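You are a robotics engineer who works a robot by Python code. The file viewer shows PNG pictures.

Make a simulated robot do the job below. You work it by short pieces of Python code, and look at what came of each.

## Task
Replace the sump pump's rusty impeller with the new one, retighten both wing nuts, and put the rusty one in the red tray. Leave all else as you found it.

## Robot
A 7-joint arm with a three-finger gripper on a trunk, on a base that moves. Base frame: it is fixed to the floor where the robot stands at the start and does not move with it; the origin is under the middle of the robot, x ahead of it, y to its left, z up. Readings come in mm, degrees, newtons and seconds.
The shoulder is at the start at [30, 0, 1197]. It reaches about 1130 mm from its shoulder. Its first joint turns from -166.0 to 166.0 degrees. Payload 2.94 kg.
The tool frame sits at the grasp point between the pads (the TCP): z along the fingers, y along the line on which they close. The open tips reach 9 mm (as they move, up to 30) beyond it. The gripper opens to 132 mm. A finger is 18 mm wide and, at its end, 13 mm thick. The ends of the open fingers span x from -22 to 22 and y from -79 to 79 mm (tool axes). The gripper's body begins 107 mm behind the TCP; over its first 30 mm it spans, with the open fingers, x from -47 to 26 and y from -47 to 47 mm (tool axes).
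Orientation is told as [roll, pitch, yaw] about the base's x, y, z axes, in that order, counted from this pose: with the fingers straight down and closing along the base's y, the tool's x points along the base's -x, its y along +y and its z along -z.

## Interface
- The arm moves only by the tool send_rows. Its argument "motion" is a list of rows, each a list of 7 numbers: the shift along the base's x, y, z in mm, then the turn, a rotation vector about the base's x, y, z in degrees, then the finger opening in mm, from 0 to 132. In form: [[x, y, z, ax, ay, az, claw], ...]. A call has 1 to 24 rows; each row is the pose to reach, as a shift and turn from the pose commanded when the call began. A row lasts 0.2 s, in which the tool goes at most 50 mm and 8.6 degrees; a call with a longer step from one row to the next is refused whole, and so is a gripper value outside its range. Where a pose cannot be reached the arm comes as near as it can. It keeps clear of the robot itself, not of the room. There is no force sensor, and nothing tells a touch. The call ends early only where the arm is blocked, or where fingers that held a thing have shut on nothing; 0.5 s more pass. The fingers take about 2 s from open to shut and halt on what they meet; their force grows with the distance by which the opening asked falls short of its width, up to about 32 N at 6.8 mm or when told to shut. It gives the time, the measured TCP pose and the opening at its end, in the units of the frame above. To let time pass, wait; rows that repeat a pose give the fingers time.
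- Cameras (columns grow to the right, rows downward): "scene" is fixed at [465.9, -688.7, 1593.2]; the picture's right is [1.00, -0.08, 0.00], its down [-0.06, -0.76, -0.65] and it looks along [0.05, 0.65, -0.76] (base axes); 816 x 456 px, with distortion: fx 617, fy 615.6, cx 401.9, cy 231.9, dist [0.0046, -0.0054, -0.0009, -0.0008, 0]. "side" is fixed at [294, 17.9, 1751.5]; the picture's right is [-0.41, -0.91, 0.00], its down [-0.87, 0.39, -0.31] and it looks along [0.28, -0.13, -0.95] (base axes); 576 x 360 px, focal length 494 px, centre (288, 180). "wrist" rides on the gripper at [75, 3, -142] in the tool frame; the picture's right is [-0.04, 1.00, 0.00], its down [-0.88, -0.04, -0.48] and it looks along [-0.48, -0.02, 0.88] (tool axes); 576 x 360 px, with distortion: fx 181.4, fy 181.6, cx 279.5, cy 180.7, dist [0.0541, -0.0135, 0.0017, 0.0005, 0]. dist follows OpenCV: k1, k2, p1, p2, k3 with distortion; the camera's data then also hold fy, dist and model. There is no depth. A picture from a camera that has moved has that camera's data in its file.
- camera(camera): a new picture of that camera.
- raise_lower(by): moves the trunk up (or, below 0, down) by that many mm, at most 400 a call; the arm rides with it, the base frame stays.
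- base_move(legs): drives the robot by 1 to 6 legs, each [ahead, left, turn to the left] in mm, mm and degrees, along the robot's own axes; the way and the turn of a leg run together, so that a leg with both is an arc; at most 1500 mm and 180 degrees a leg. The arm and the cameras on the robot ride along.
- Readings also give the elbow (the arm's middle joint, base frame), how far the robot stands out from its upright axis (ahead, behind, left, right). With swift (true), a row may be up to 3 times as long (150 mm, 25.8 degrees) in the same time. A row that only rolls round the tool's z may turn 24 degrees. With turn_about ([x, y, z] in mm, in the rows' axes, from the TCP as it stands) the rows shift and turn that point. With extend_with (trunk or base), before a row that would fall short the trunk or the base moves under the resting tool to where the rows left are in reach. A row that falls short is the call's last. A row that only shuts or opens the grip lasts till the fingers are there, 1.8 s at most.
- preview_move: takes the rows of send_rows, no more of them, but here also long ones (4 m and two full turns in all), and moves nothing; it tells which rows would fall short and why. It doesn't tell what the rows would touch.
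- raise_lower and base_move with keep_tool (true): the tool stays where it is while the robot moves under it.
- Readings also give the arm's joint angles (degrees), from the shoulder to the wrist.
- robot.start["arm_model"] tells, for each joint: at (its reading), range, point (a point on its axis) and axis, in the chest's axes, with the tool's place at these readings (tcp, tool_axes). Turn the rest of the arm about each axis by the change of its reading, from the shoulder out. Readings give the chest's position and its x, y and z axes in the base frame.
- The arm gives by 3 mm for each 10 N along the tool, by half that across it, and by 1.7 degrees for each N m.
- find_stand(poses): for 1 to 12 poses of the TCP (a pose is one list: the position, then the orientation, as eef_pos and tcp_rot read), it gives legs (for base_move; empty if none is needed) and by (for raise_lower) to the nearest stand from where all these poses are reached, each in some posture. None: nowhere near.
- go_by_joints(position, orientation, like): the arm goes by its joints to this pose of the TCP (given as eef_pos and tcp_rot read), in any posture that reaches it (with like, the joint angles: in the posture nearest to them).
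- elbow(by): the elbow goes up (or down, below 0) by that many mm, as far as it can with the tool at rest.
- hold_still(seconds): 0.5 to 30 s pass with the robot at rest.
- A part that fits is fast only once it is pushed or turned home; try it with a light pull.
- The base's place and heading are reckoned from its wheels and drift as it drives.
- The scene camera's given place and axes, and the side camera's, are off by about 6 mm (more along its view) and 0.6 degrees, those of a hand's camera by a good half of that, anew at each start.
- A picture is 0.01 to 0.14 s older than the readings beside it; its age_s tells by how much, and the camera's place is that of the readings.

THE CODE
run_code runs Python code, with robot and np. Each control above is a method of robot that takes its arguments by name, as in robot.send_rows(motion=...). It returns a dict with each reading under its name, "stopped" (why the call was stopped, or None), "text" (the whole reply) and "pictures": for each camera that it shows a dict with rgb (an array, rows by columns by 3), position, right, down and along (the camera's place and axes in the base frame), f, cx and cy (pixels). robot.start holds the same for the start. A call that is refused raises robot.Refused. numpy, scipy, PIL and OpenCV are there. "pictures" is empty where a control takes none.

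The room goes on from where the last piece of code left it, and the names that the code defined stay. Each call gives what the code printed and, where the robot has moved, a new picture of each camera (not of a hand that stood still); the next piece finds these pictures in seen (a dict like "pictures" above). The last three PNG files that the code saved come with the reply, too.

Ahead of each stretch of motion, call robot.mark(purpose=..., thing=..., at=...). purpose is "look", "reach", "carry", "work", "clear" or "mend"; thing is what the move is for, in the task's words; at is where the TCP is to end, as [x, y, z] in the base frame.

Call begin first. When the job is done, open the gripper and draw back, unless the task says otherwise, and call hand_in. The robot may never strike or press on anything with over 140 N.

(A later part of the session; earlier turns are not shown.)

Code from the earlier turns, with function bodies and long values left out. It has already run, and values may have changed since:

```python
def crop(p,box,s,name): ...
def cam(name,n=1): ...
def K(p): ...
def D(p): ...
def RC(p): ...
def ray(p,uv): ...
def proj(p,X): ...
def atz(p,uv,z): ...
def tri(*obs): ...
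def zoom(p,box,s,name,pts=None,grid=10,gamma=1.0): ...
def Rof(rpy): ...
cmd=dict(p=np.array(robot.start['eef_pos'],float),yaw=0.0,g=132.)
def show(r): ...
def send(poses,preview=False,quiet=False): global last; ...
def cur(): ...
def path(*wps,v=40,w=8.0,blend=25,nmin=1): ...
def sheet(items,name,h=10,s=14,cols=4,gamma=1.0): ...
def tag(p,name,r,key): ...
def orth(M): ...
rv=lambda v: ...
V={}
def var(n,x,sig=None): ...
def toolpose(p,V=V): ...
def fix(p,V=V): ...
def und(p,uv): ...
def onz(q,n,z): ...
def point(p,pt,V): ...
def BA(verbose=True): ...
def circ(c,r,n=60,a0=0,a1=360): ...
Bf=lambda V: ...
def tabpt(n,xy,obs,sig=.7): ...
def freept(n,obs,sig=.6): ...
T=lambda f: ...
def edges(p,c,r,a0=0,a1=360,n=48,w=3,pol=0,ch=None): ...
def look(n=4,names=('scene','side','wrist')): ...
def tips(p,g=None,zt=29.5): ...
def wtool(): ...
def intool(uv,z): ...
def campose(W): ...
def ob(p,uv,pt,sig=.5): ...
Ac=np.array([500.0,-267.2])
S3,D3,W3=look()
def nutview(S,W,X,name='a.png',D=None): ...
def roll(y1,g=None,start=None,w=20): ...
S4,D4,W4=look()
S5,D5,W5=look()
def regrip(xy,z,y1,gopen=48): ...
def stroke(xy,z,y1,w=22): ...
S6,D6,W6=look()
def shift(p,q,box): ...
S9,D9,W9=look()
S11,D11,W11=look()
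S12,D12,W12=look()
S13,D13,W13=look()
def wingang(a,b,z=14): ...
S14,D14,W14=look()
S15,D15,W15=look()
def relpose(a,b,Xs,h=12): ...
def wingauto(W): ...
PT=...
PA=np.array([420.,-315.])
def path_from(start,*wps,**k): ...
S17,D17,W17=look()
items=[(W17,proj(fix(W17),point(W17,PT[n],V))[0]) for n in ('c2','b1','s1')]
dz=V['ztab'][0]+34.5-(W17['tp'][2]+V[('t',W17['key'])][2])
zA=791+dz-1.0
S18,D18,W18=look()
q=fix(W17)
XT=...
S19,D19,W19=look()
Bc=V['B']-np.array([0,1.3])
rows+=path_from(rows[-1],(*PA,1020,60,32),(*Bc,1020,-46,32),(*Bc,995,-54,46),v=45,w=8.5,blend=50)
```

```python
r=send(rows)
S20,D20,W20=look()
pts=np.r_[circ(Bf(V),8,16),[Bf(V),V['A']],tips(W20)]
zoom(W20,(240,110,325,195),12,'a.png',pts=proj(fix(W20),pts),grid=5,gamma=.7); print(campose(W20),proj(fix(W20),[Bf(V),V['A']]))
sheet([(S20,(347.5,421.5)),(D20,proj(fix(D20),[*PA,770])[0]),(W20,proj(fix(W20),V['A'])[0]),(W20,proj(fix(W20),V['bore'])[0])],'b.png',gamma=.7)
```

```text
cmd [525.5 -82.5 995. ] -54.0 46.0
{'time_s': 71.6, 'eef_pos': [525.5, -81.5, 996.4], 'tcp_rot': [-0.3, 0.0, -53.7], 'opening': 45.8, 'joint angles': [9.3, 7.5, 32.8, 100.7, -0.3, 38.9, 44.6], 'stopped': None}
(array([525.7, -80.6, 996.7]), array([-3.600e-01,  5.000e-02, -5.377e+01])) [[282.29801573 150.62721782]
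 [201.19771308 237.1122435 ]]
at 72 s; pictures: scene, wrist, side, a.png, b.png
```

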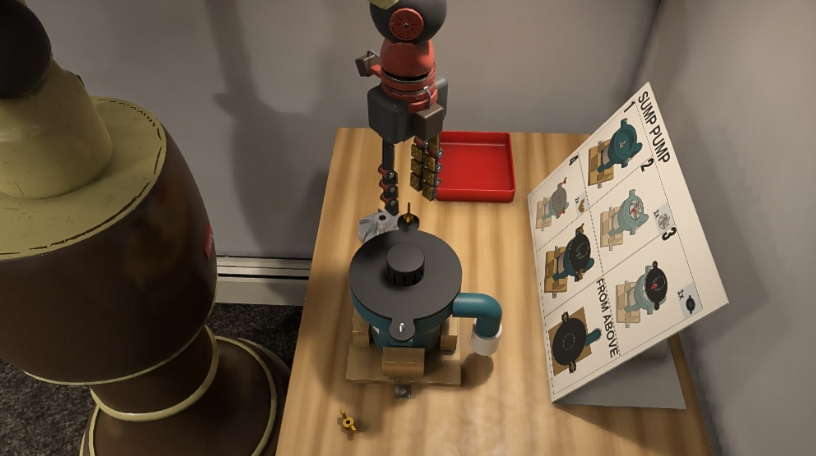

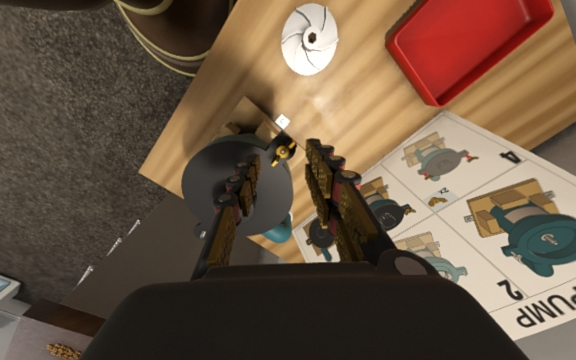

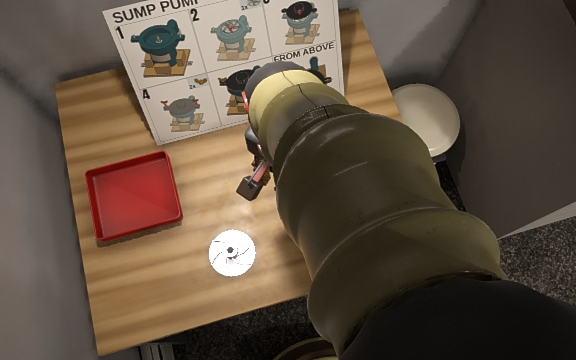

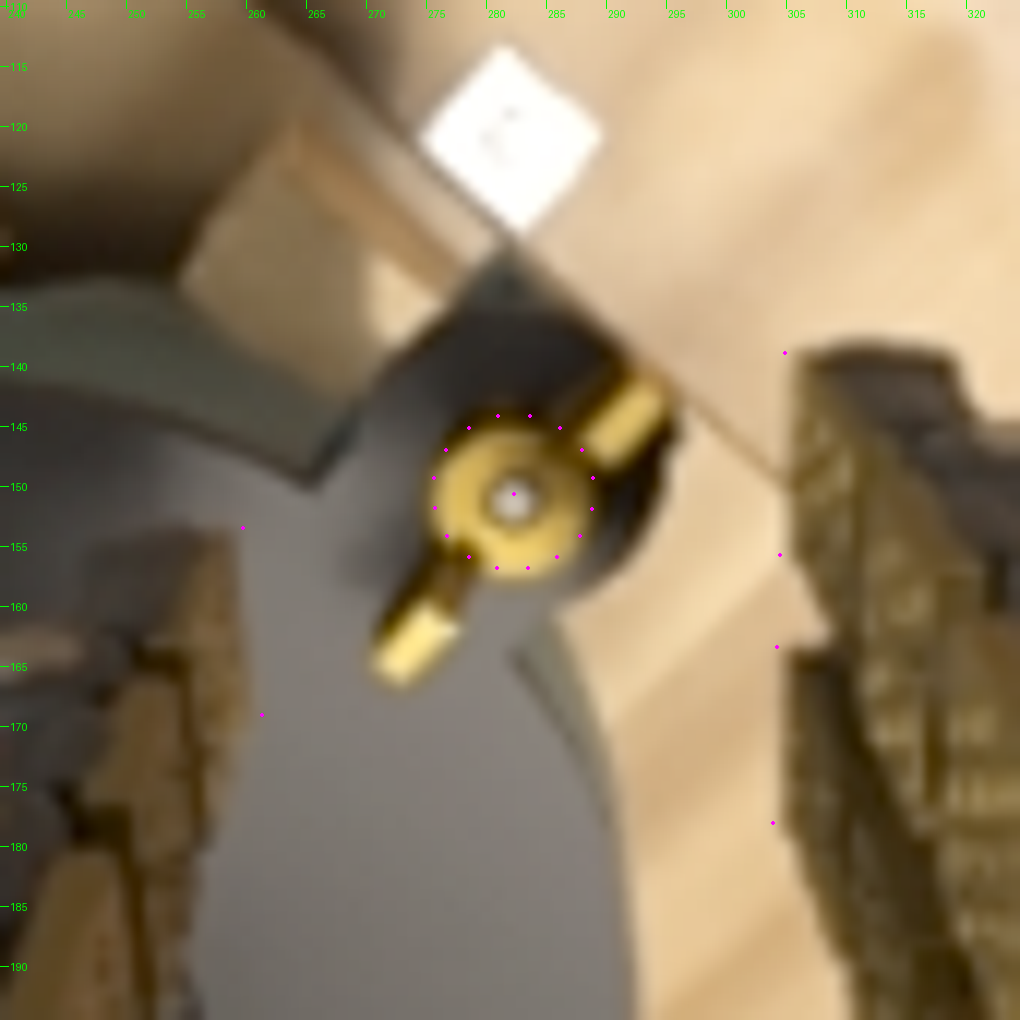

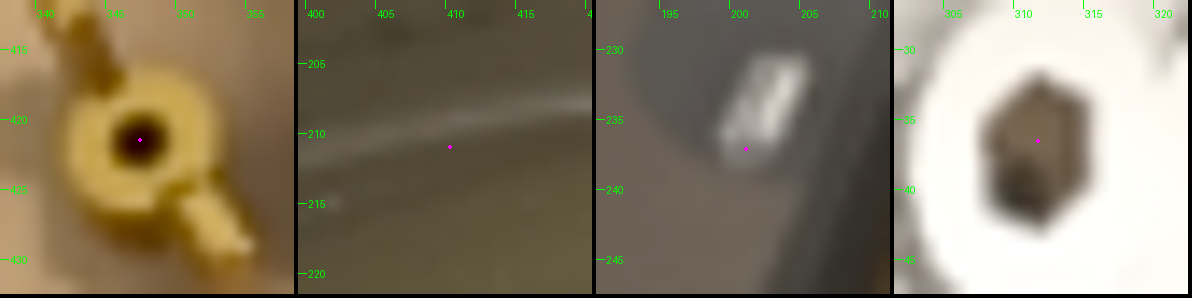

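```python
ob(W20,(282.2,151.2),Bf,.25); ob(W20,(311.7,37.3),'bore',.4); ob(W20,(201.2,237.3),'A',.6)
freept('nA',[(S20,(347.5,421.6)),(W19,(282.0,163.8))],.3)
BA(0); print(V['A'],V['B'],V['nA'],V['bore'],V['ztab'],V[('t',W20['key'])])
d=atz(fix(W20),(291.7,144.4),945)-atz(fix(W20),(274,163.2),945); aB=np.degrees(np.arctan2(d[1],d[0])); print(aB)
Bc=V['B']-np.array([0,1.1])
r=send(path((*Bc,982,aB-180+10,38),(*Bc,958.3,aB-180,30),v=14,w=8.4,blend=10))
S21,D21,W21=look(); nutview(S21,W21,Bf(V),'a.png')
```

```text
cost 24.8 208 110
[ 500.14660612 -265.90605227  936.44124055] [525.60667819 -81.65534482] [ 418.9105771  -311.77381131  767.05209818] [491.55474764  49.75965805 795.82842525] [755.94331113] [-0.13056468  0.17374908 -0.00194904  0.01008118  0.01135524  0.00640393]
82.20930210365435
cmd [525.6 -82.8 958.3] -97.8 30.0
{'time_s': 73.5, 'eef_pos': [526.2, -81.9, 960.9], 'tcp_rot': [-0.2, -0.1, -98.1], 'opening': 30.0, 'joint angles': [9.4, 10.2, 34.8, 100.0, 0.0, 34.9, 88.7], 'stopped': None}
at 73 s; pictures: scene, wrist, side, a.png
```

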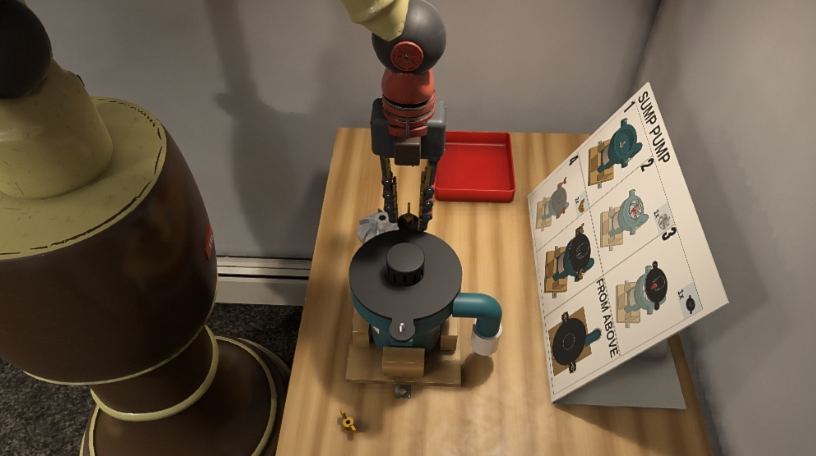

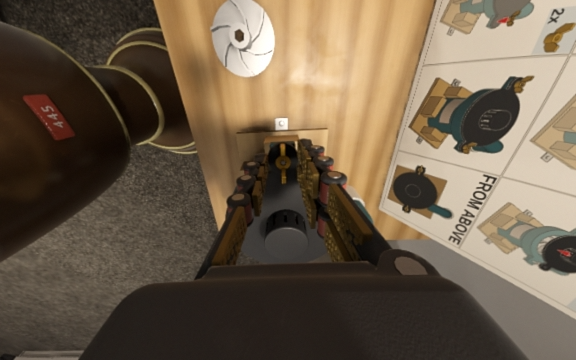

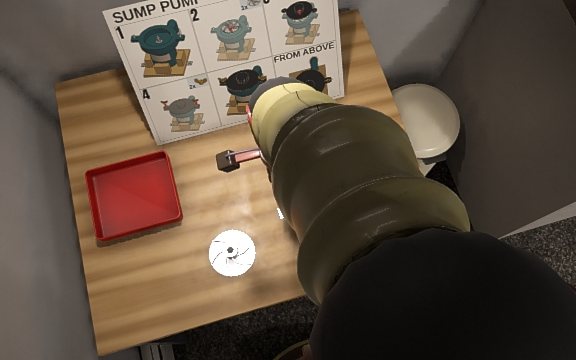

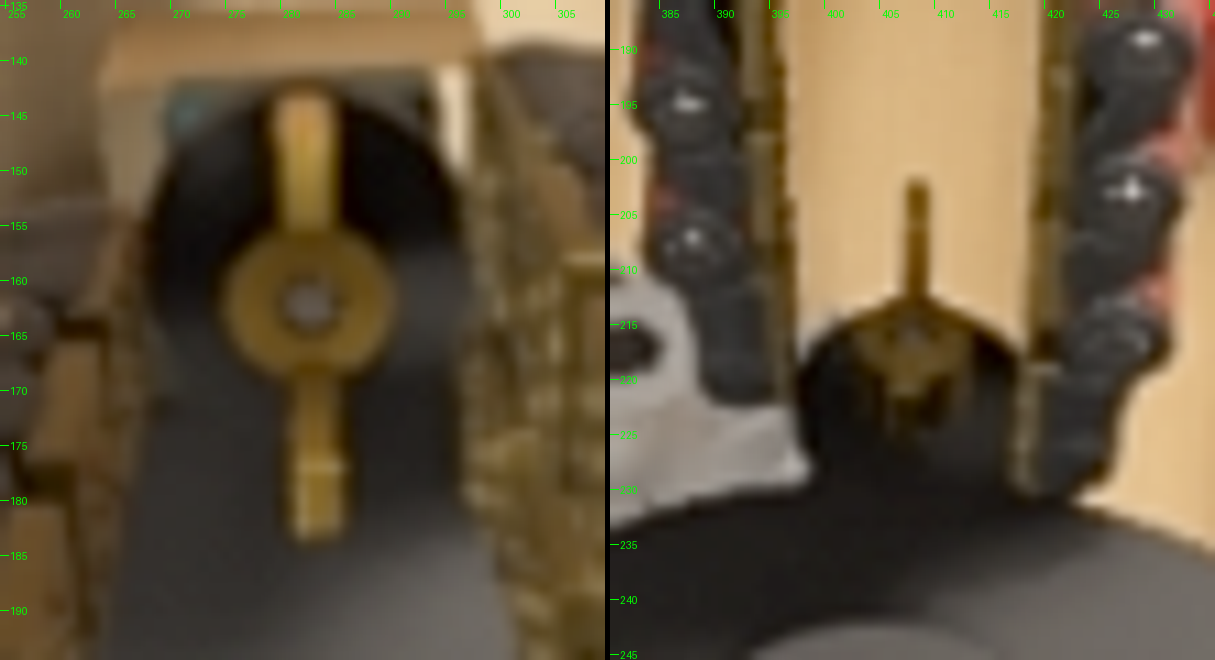

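```python
ob(W21,(282.6,162.0),Bf,.25)
robot.mark(purpose='work',thing='far wing nut',at=[525.6,-81.7,962])
st=(*Bc,958.3,cmd['yaw'],0)
r=send([st]+roll(156,start=st,w=22)); turnB=254
SB1,DB1,WB1=look(3); nutview(SB1,WB1,Bf(V),'a.png')
gz=958.8
r=regrip(Bc,gz,-24)
r=send(roll(156,w=23)); turnB+=180
SB2,DB2,WB2=look(3); nutview(SB2,WB2,Bf(V),'b.png')
```

```text
cmd [525.6 -82.8 958.3] 156.0 0.0
{'time_s': 77.5, 'eef_pos': [526.5, -81.5, 960.5], 'tcp_rot': [-0.4, 0.4, 155.9], 'opening': 13.3, 'joint angles': [9.6, 10.2, 34.1, 100.9, 0.6, 34.1, -166.1], 'stopped': None}
cmd [525.6 -82.8 958.8] -24.0 0.0
{'time_s': 82.2, 'eef_pos': [523.6, -81.7, 958.4], 'tcp_rot': [-0.3, 0.3, -24.1], 'opening': 13.7, 'joint angles': [9.4, 10.4, 34.4, 100.3, -0.1, 34.9, 14.7], 'stopped': None}
cmd [525.6 -82.8 958.8] 156.0 0.0
{'time_s': 84.4, 'eef_pos': [528.1, -81.7, 961.5], 'tcp_rot': [-0.3, 0.4, 156.1], 'opening': 13.5, 'joint angles': [9.6, 9.8, 34.8, 100.4, 0.5, 34.3, -166.1], 'stopped': None}
at 84 s; pictures: scene, wrist, side, a.png, b.png
```

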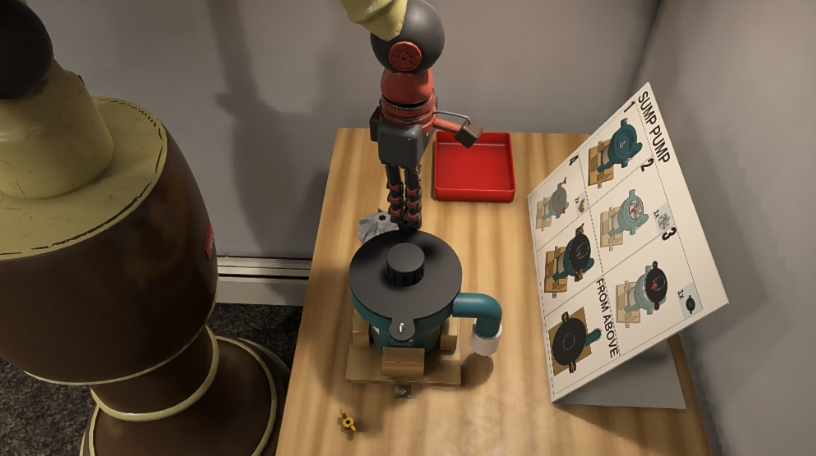

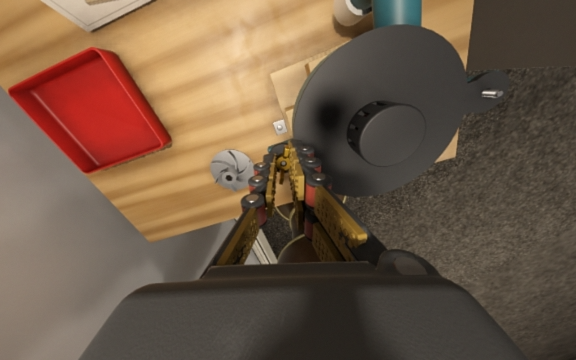

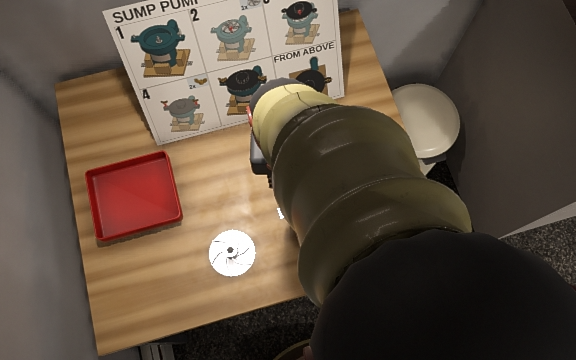

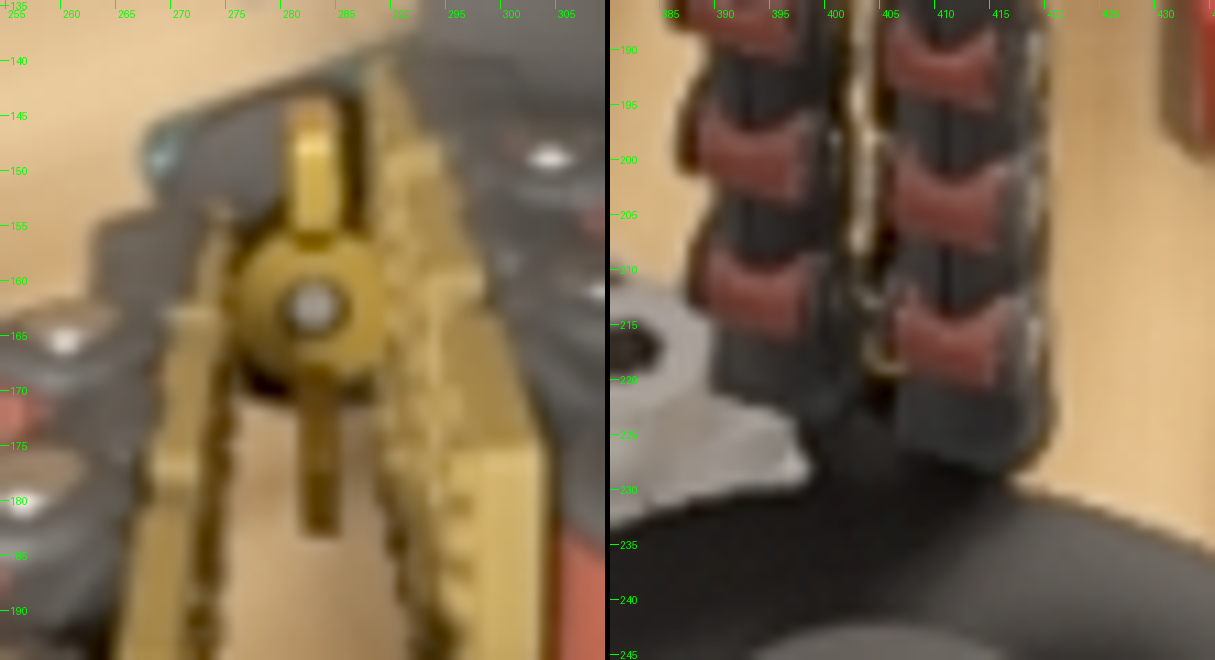

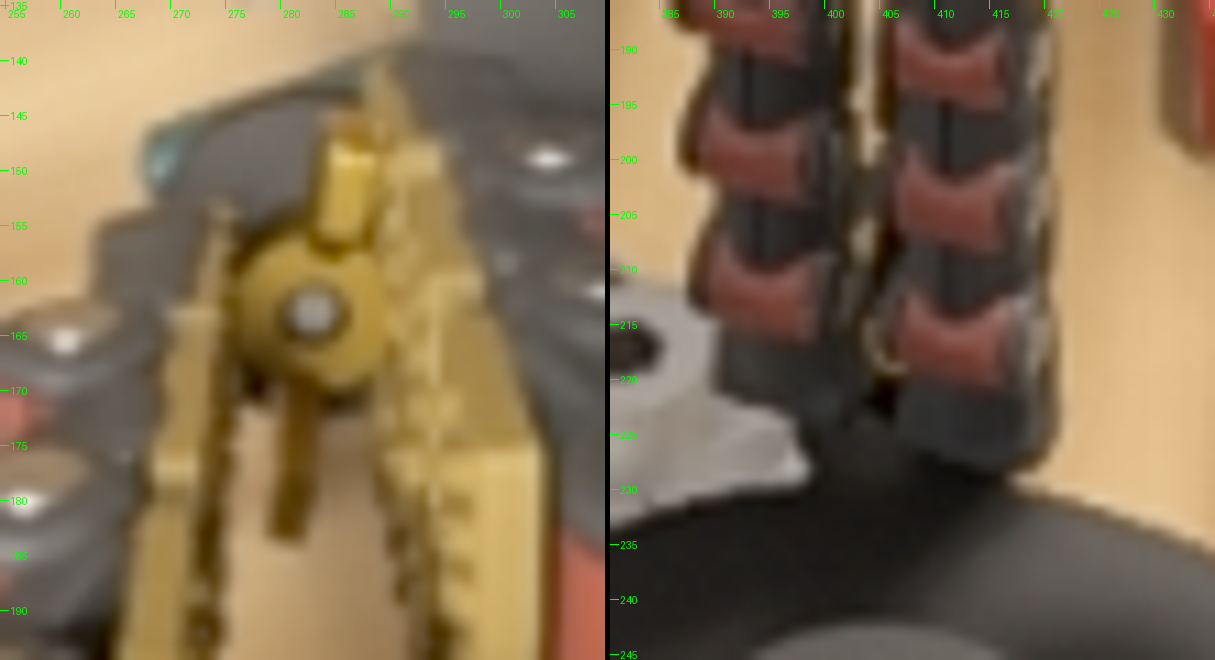

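```python
def wing(W):
    a=W['rgb'][178:182].astype(float).mean(0); f=a[:,2]/(a[:,0]+a[:,1]+8)
    us=np.arange(279,288,.1); I=lambda u:np.interp(u,np.arange(len(f)),f)
    sc=[I(u+np.arange(-1.5,1.51,.25)).mean() for u in us]; u=us[int(np.argmin(sc))]
    return round((u-283.75)*3.3,1)
print([wing(w) for w in (W3,W4,W5,W6,W9,W11,W12,W13,W14,W15,WB1,WB2)])
lag=wing(WB2)
if -13<lag<-8:
  for i in range(4):
    gz+=.5
    r=regrip(Bc+[.7,0],gz,-24+lag)
    if r['stopped'] or not 11<r['opening']<16: break
    r=send(roll(156,w=23)); turnB+=180
    Sx,Dx,Wx=look(3); lag=wing(Wx); print('turn',turnB,'lag',lag)
    if r['stopped']: break
  nutview(Sx,Wx,Bf(V),'b.png')
```

```text
[np.float64(0.8), np.float64(1.8), np.float64(0.8), np.float64(-1.5), np.float64(-2.5), np.float64(-2.5), np.float64(-3.1), np.float64(-10.1), np.float64(0.2), np.float64(0.2), np.float64(-0.8), np.float64(-8.4)]
cmd [526.3 -82.8 959.3] -32.4 0.0
{'time_s': 88.9, 'eef_pos': [524.8, -82.0, 961.4], 'tcp_rot': [-0.3, 0.1, -32.4], 'opening': 13.6, 'joint angles': [9.4, 10.1, 34.8, 100.0, -0.4, 35.0, 23.4], 'stopped': None}
cmd [526.3 -82.8 959.3] 156.0 0.0
{'time_s': 91.3, 'eef_pos': [526.7, -81.6, 961.1], 'tcp_rot': [-0.2, 0.3, 156.1], 'opening': 12.8, 'joint angles': [9.6, 9.9, 35.3, 99.9, 0.4, 34.3, -166.0], 'stopped': None}
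turn 614 lag -7.4
cmd [526.3 -82.8 959.8] -31.4 0.0
{'time_s': 96.0, 'eef_pos': [525.1, -82.6, 960.7], 'tcp_rot': [-0.3, 0.0, -31.4], 'opening': 13.1, 'joint angles': [9.4, 9.9, 35.4, 99.7, -0.4, 34.9, 22.4], 'stopped': None}
cmd [526.3 -82.8 959.8] 156.0 0.0
{'time_s': 98.4, 'eef_pos': [526.4, -81.5, 962.9], 'tcp_rot': [0.0, -0.1, 156.3], 'opening': 13.1, 'joint angles': [9.5, 9.8, 35.6, 99.4, 0.2, 34.9, -165.9], 'stopped': None}
turn 794 lag -2.5
cmd [526.3 -82.8 960.3] -26.5 0.0
{'time_s': 103.1, 'eef_pos': [524.2, -82.1, 962.8], 'tcp_rot': [-0.1, 0.3, -26.8], 'opening': 13.6, 'joint angles': [9.5, 9.7, 35.8, 99.3, 0.1, 35.2, 17.1], 'stopped': None}
cmd [526.3 -82.8 960.3] 156.0 0.0
{'time_s': 105.4, 'eef_pos': [526.8, -82.5, 963.5], 'tcp_rot': [-0.2, 0.1, 156.1], 'opening': 13.2, 'joint angles': [9.6, 9.4, 36.0, 99.3, 0.4, 34.9, -166.1], 'stopped': None}
turn 974 lag -8.1
cmd [526.3 -82.8 960.8] -32.1 0.0
{'time_s': 109.9, 'eef_pos': [527.0, -82.8, 962.8], 'tcp_rot': [0.1, -0.2, -32.2], 'opening': 13.2, 'joint angles': [9.6, 9.3, 36.2, 99.4, 0.2, 34.7, 22.4], 'stopped': None}
cmd [526.3 -82.8 960.8] 156.0 0.0
{'time_s': 112.3, 'eef_pos': [526.9, -81.3, 963.8], 'tcp_rot': [-0.1, 0.0, 156.0], 'opening': 13.2, 'joint angles': [9.5, 9.3, 36.2, 99.1, 0.3, 35.0, -165.8], 'stopped': None}
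turn 1154 lag -1.5
at 112 s; pictures: scene, wrist, side, b.png
```

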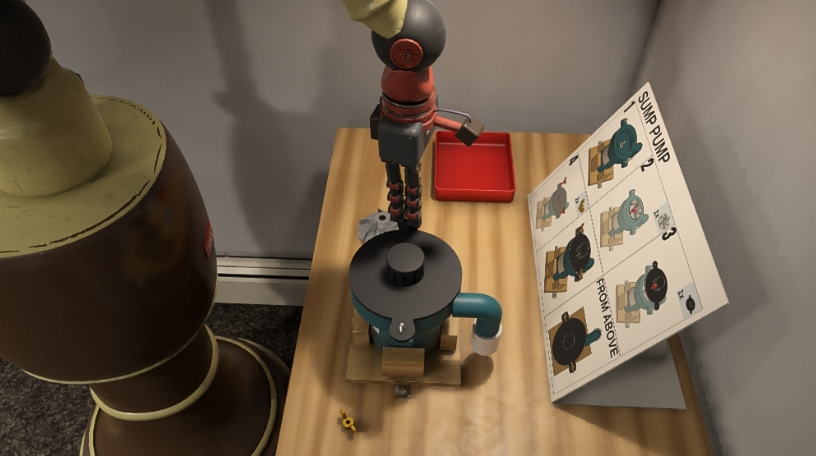

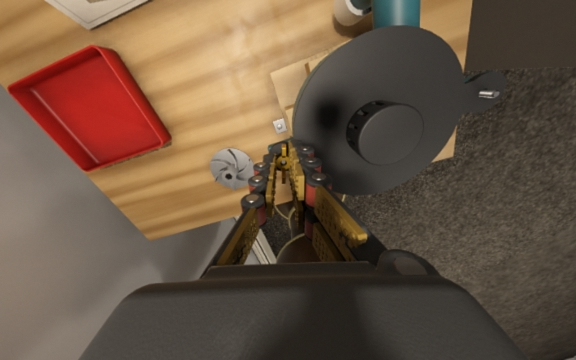

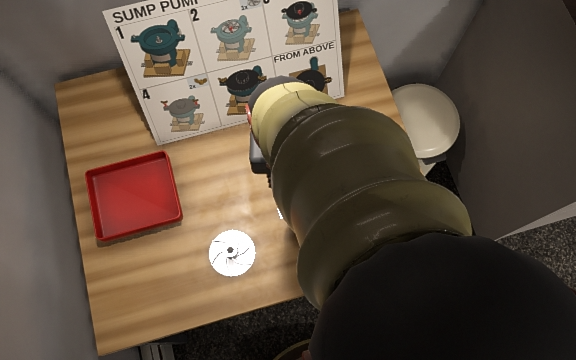

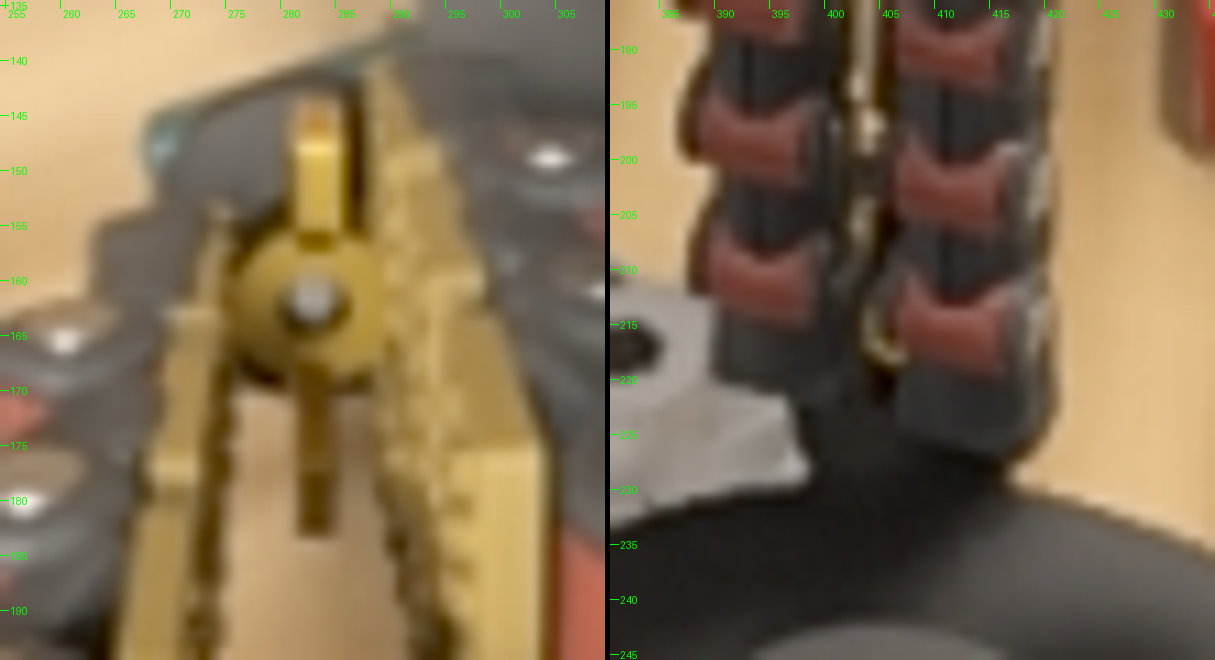

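```python
gz=961.0
r=regrip(Bc+[.7,0],gz,-24+lag)
r=send(roll(156,w=23)); turnB+=180
SB7,DB7,WB7=look(3); lag=wing(WB7); print(turnB,lag)
gz=961.3
r=regrip(Bc+[.7,0],gz,-24+lag)
Sg,Dg,Wg=look(3); nutview(Sg,Wg,Bf(V),'a.png')
r=stroke(Bc,gz+3.5,156); turnB+=180
SB8,DB8,WB8=look(4); nutview(SB8,WB8,Bf(V),'b.png'); print(turnB,wing(WB8))
q=fix(WB1)
XB=[V['A'],V['bore'],V['s2'],atz(q,(365,112),940),atz(q,(352,135),940),atz(q,(280,127),760),atz(q,(100,48),795),atz(q,(168,147),790),atz(q,(88,172),795),atz(q,(150,240),760),atz(q,(456,157),760),atz(q,(376,29),915),atz(q,(420,27),915),atz(q,(272,73),770),atz(q,(467,72),926)]
for w in (WB2,WB7,WB8): print(relpose(WB1,w,XB))
```

```text
cmd [526.3 -82.8 961. ] -25.5 0.0
{'time_s': 117.1, 'eef_pos': [525.5, -81.5, 963.6], 'tcp_rot': [-0.3, 0.1, -25.3], 'opening': 13.2, 'joint angles': [9.4, 9.5, 36.2, 99.0, -0.3, 35.3, 16.1], 'stopped': None}
cmd [526.3 -82.8 961. ] 156.0 0.0
{'time_s': 119.3, 'eef_pos': [527.5, -81.2, 964.4], 'tcp_rot': [0.0, 0.1, 156.1], 'opening': 13.2, 'joint angles': [9.5, 9.3, 36.2, 99.3, 0.2, 34.8, -165.8], 'stopped': None}
1334 -0.8
cmd [526.3 -82.8 961.3] -24.8 0.0
{'time_s': 124.1, 'eef_pos': [525.8, -81.9, 963.8], 'tcp_rot': [-0.2, -0.1, -24.9], 'opening': 13.7, 'joint angles': [9.4, 9.3, 36.2, 99.3, -0.3, 34.9, 15.7], 'stopped': None}
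cmd [525.6 -82.8 964.8] 156.0 0.0
{'time_s': 126.5, 'eef_pos': [526.3, -80.7, 967.1], 'tcp_rot': [0.0, 0.5, 156.1], 'opening': 13.7, 'joint angles': [9.4, 8.7, 36.1, 99.6, -0.3, 34.8, -165.2], 'stopped': None}
1514 -1.8
(array([ 0.41, -0.25, -0.04, -0.08,  0.05,  0.11]), 15, np.float64(0.06))
(array([ 0.41, -0.22,  2.49, -0.23,  0.28,  0.52]), 15, np.float64(0.08))
(array([ 0.08, -0.58,  7.11, -0.53,  0.27, -0.29]), 14, np.float64(0.15))
at 126 s; pictures: scene, wrist, side, a.png, b.png
```

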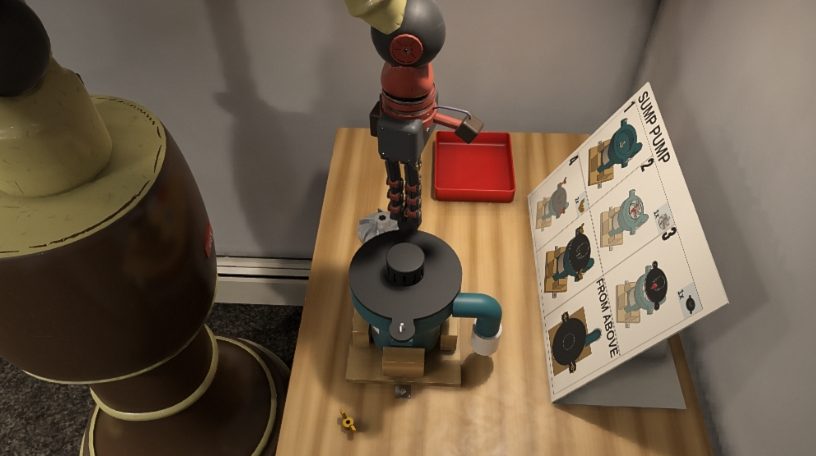

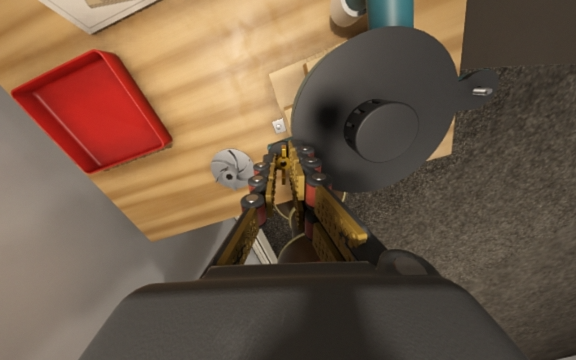

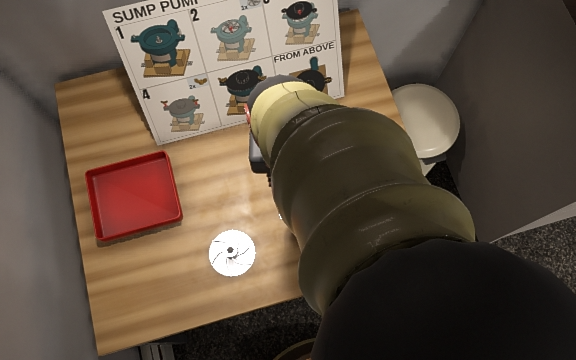

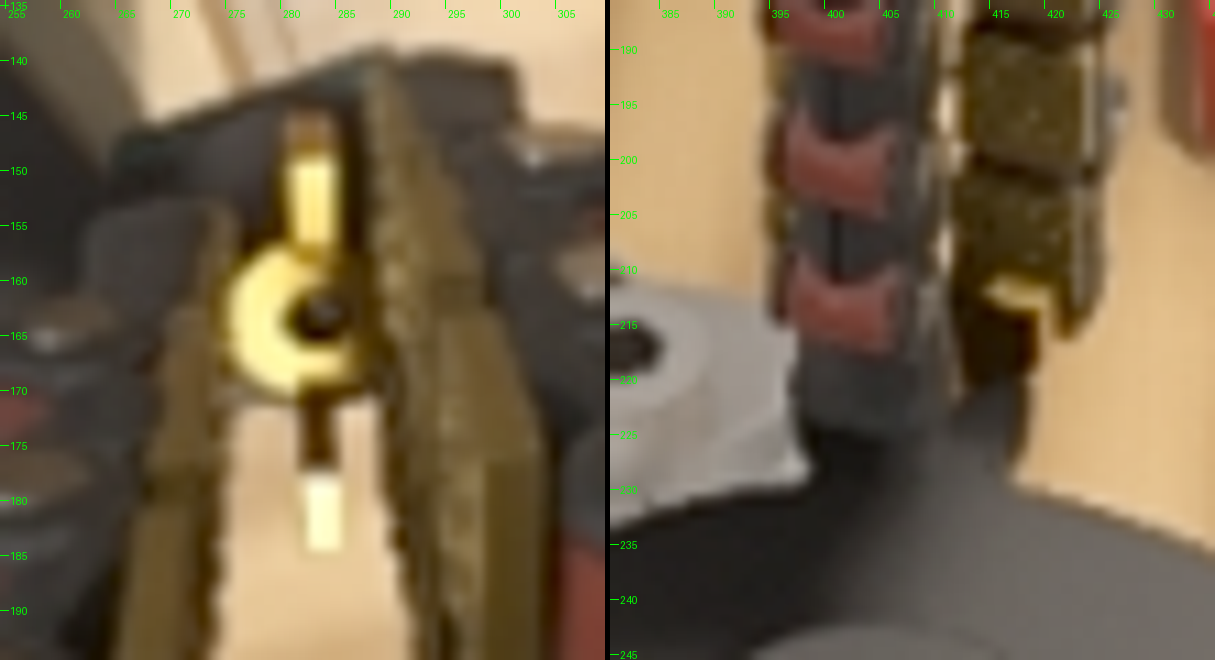

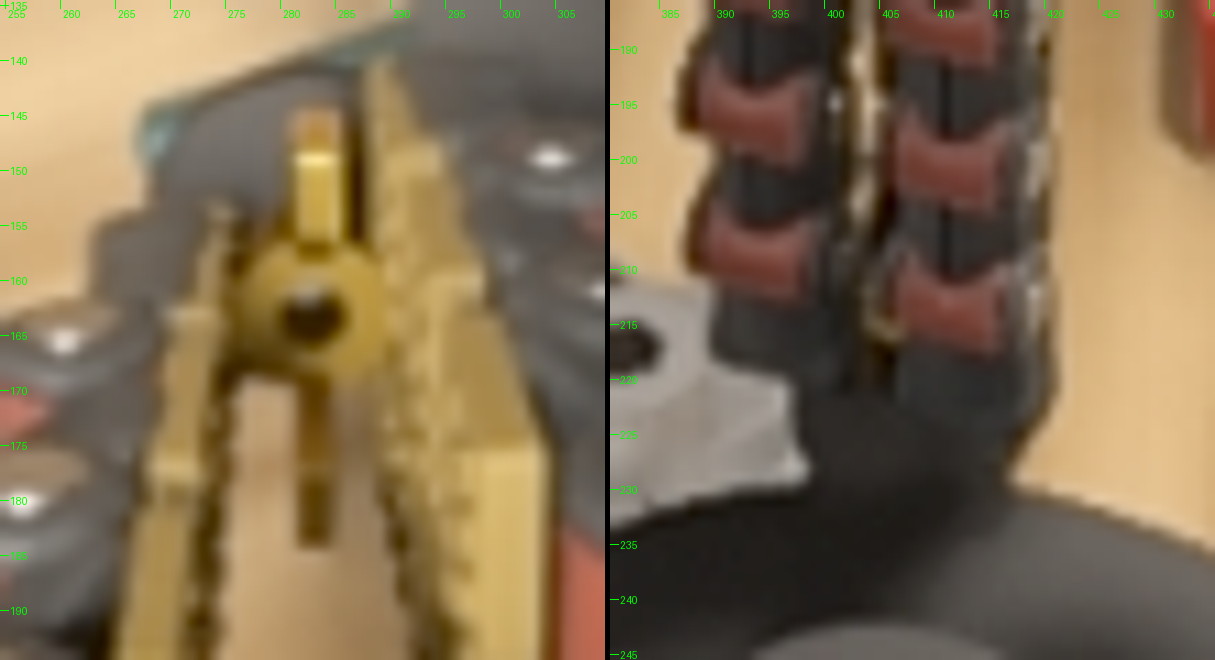

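```python
PB=np.array([625.,-5.])
robot.mark(purpose='carry',thing='far wing nut',at=[625,-5,793])
rows=[(*Bc,973,156,0)]
rows+=path_from(rows[-1],(*Bc,1002,156,0),(*PB,990,156,0),(*PB,803,156,0),v=35,blend=30)+[(*PB,795,156,0),(*PB,790.3,156,0)]
r=send(rows)
S22,D22,W22=look(); nutview(S22,W22,[*PB,770],'a.png'); print(campose(W22))
```

```text
cmd [625.   -5.  790.3] 156.0 0.0
{'time_s': 129.5, 'eef_pos': [624.5, -4.1, 795.1], 'tcp_rot': [0.0, -0.2, 155.8], 'opening': 13.7, 'joint angles': [0.5, 35.4, 37.2, 78.9, 0.2, 28.2, -156.5], 'stopped': None}
(array([622.3,  -2.6, 794.3]), array([-9.0000e-02, -2.0000e-02,  1.5587e+02]))
at 130 s; pictures: scene, wrist, side, a.png
```

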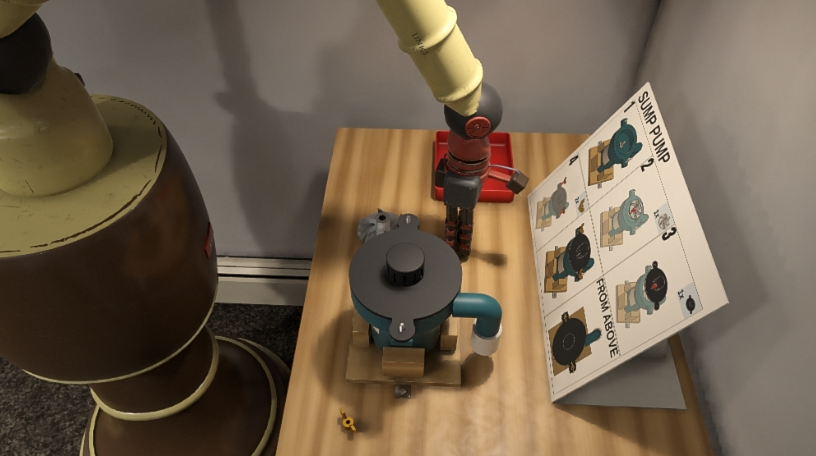

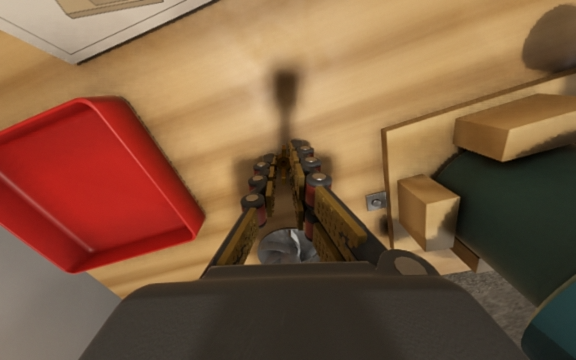

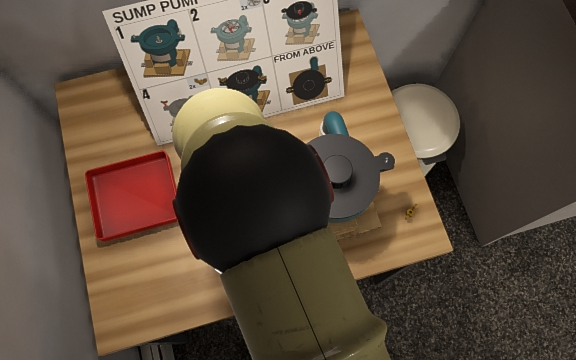

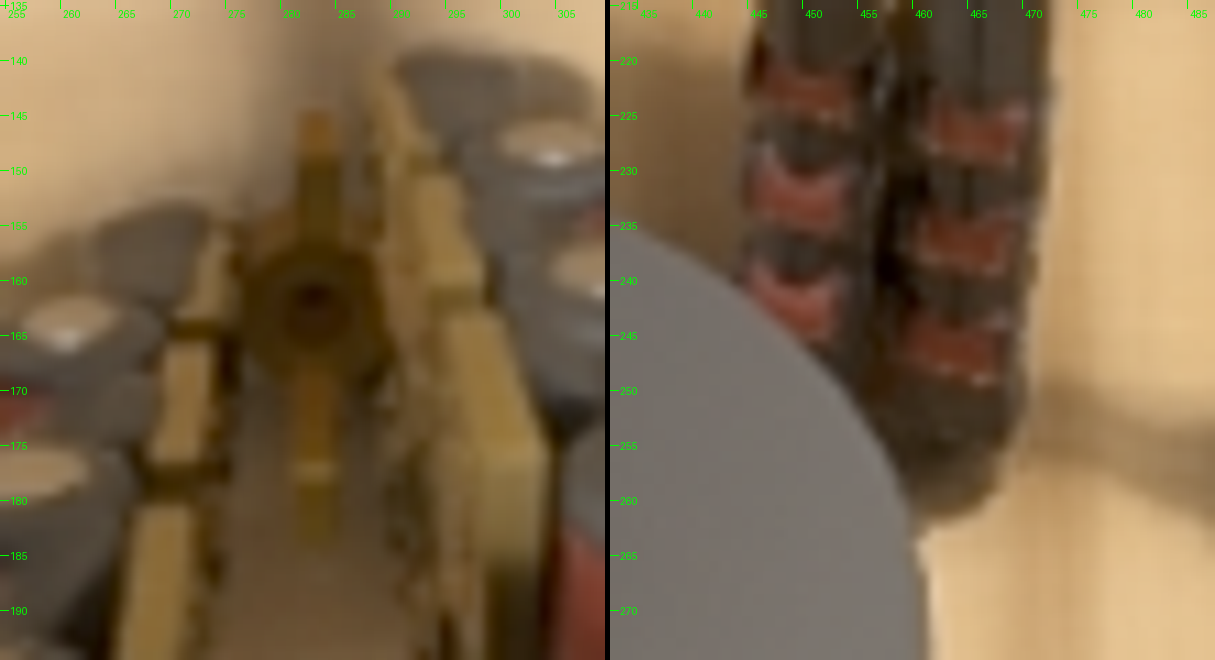

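```python
robot.mark(purpose='clear',thing='far wing nut',at=[625,-5,800])
r=send([(*PB,791,156,32)])
S23,D23,W23=look(); nutview(S23,W23,[*PB,770],'a.png')
C=(V['A'][:2]+V['B'])/2; Cc=C-[0,1.1]; print(C)
robot.mark(purpose='reach',thing='pump cover',at=[*C.round(1),963])
rows=[(*PB,806,156,32),(*PB,836,156,32)]
rows+=path_from(rows[-1],(*PB,1025,152,60),(*Cc,1025,146,72),(*Cc,968,146,72),v=42,blend=45)+[(*Cc,961,146,72)]
print(np.array(rows).round())
r=send(rows)
S24,D24,W24=look()
pts=np.r_[circ([*C,957],25),circ([*C,926],77),[V['A'],Bf(V)],tips(W24,zt=27)]
zoom(W24,(170,70,410,260),5,'b.png',pts=proj(fix(W24),pts),gamma=.7); print(proj(fix(W24),[V['A'],Bf(V)]))
```

```text
cmd [625.  -5. 791.] 156.0 32.0
{'time_s': 130.5, 'eef_pos': [624.1, -3.6, 795.1], 'tcp_rot': [0.1, -0.2, 155.8], 'opening': 32.3, 'joint angles': [0.4, 35.4, 37.2, 79.0, 0.0, 28.2, -156.3], 'stopped': None}
[ 512.87664215 -173.78069854]
[[ 625.   -5.  806.  156.   32.]
 [ 625.   -5.  836.  156.   32.]
 [ 625.   -5.  857.  156.   35.]
 [ 625.   -5.  899.  155.   41.]
 [ 625.   -5.  941.  154.   48.]
 [ 625.   -5.  983.  153.   54.]
 [ 615.  -20. 1019.  152.   60.]
 [ 593.  -54. 1025.  150.   63.]
 [ 570.  -89. 1025.  149.   66.]
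 [ 547. -124. 1025.  148.   68.]
 [ 524. -159. 1022.  147.   71.]
 [ 513. -175.  989.  146.   72.]
 [ 513. -175.  968.  146.   72.]
 [ 513. -175.  961.  146.   72.]]
cmd [ 512.9 -174.9  961. ] 146.0 72.0
{'time_s': 134.4, 'eef_pos': [512.1, -174.8, 962.8], 'tcp_rot': [-0.2, 0.1, 146.2], 'opening': 71.9, 'joint angles': [20.1, 10.5, 36.1, 97.5, 0.2, 35.6, -166.3], 'stopped': None}
[[372.72830816 115.54244385]
 [209.1489724  197.9582088 ]]
at 134 s; pictures: scene, wrist, side, a.png, b.png
```

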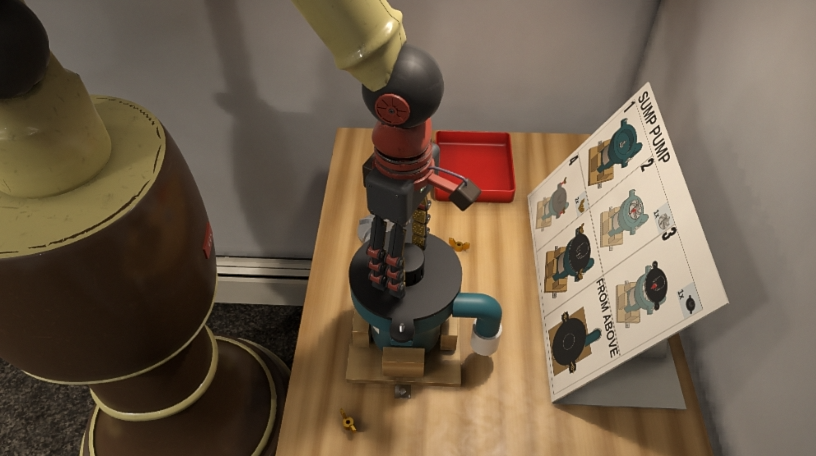

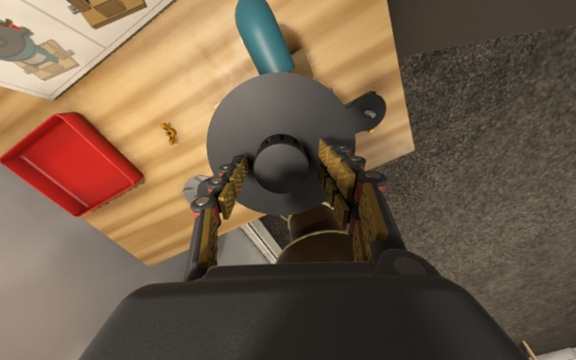

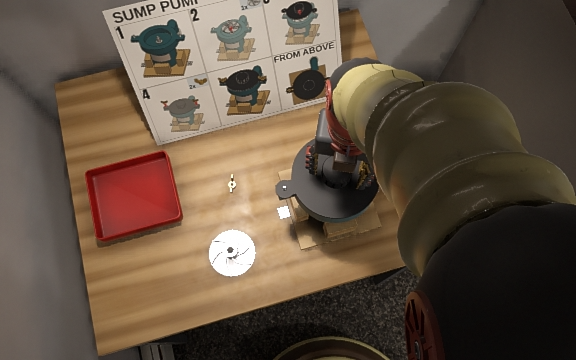

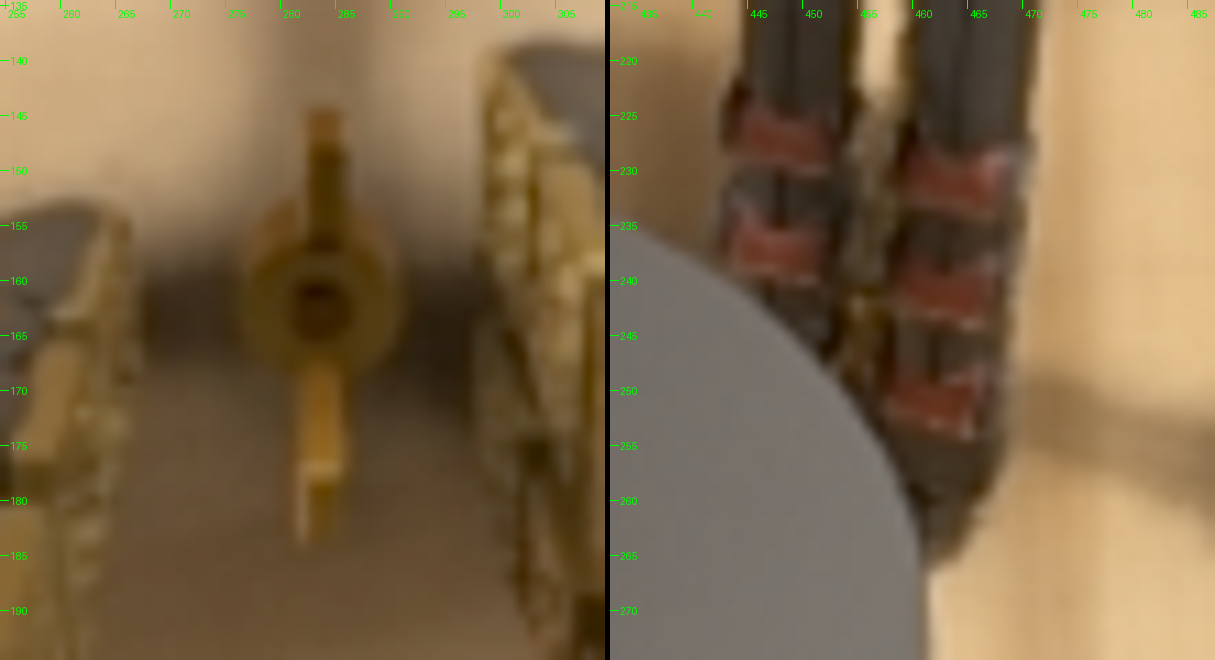

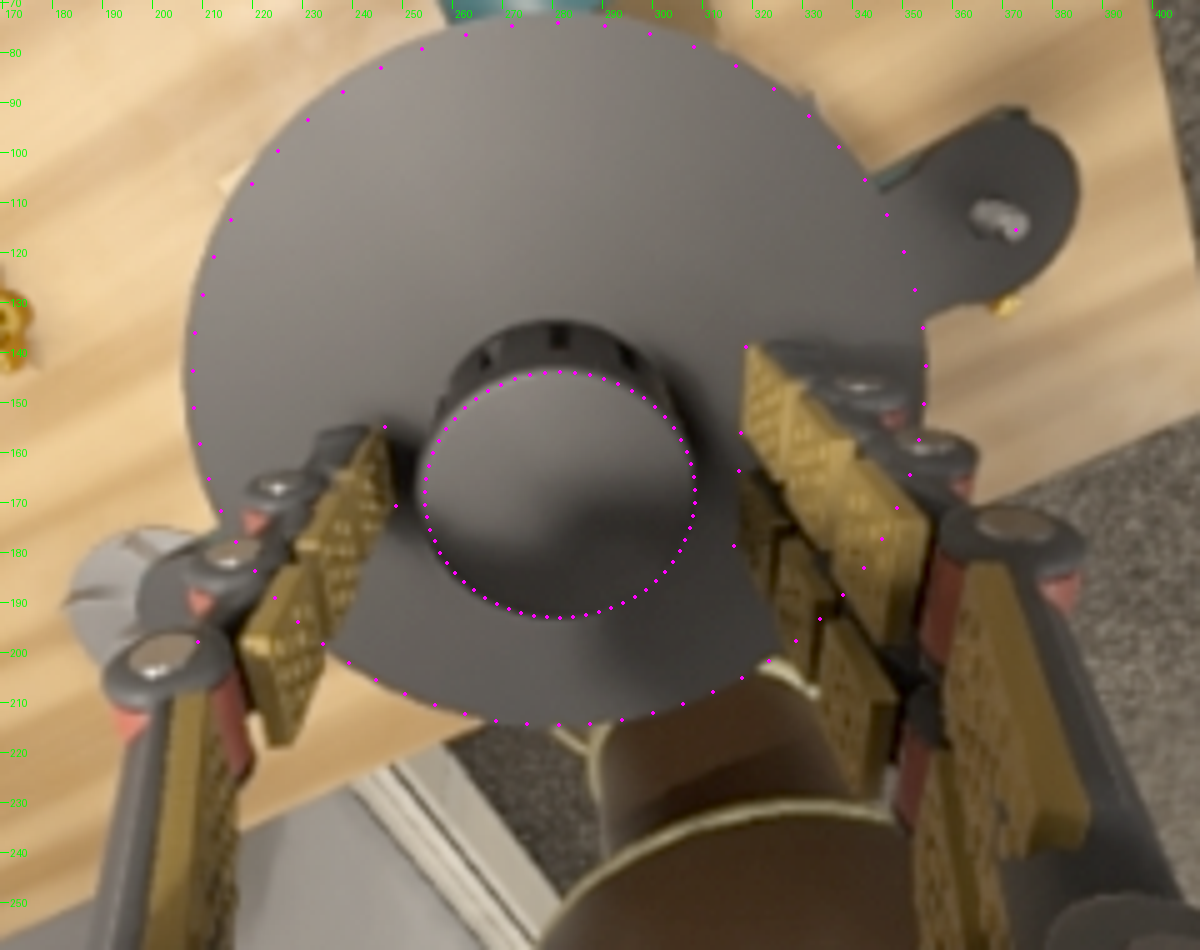

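```python
def fitc(X):
    A=np.c_[2*X[:,:2],np.ones(len(X))]; s=np.linalg.lstsq(A,(X[:,:2]**2).sum(1),rcond=None)[0]; return s[:2],np.sqrt(s[2]+s[:2]@s[:2])
X=np.array([intool(uv,6) for uv in [(252.8,167),(308.8,167),(281,143.3),(281,193.3)]]); c,rr=fitc(X); print(c,rr)
d=Rof([0,0,146])@np.r_[c,0]; Cc=Cc+d[:2]; print(Cc)
robot.mark(purpose='reach',thing='pump cover',at=[*C.round(1),963])
r=send([(*Cc,961,146,62),(*Cc,961,146,0)])
S25,D25,W25=look(6)
zoom(W25,(170,70,410,260),5,'b.png',gamma=.7); print(campose(W25))
```

```text
[ 0.17889302 -1.8963829 ] 25.716052286690477
[ 514.08539505 -173.40856157]
cmd [ 514.1 -173.4  961. ] 146.0 0.0
{'time_s': 136.1, 'eef_pos': [513.3, -172.6, 962.4], 'tcp_rot': [-0.1, -0.2, 146.1], 'opening': 50.7, 'joint angles': [19.9, 10.6, 36.0, 97.4, 0.4, 35.9, -166.4], 'stopped': None}
(array([ 511.4, -172.4,  961.1]), array([ -0.17,  -0.18, 146.18]))
at 136 s; pictures: scene, wrist, side, b.png
```

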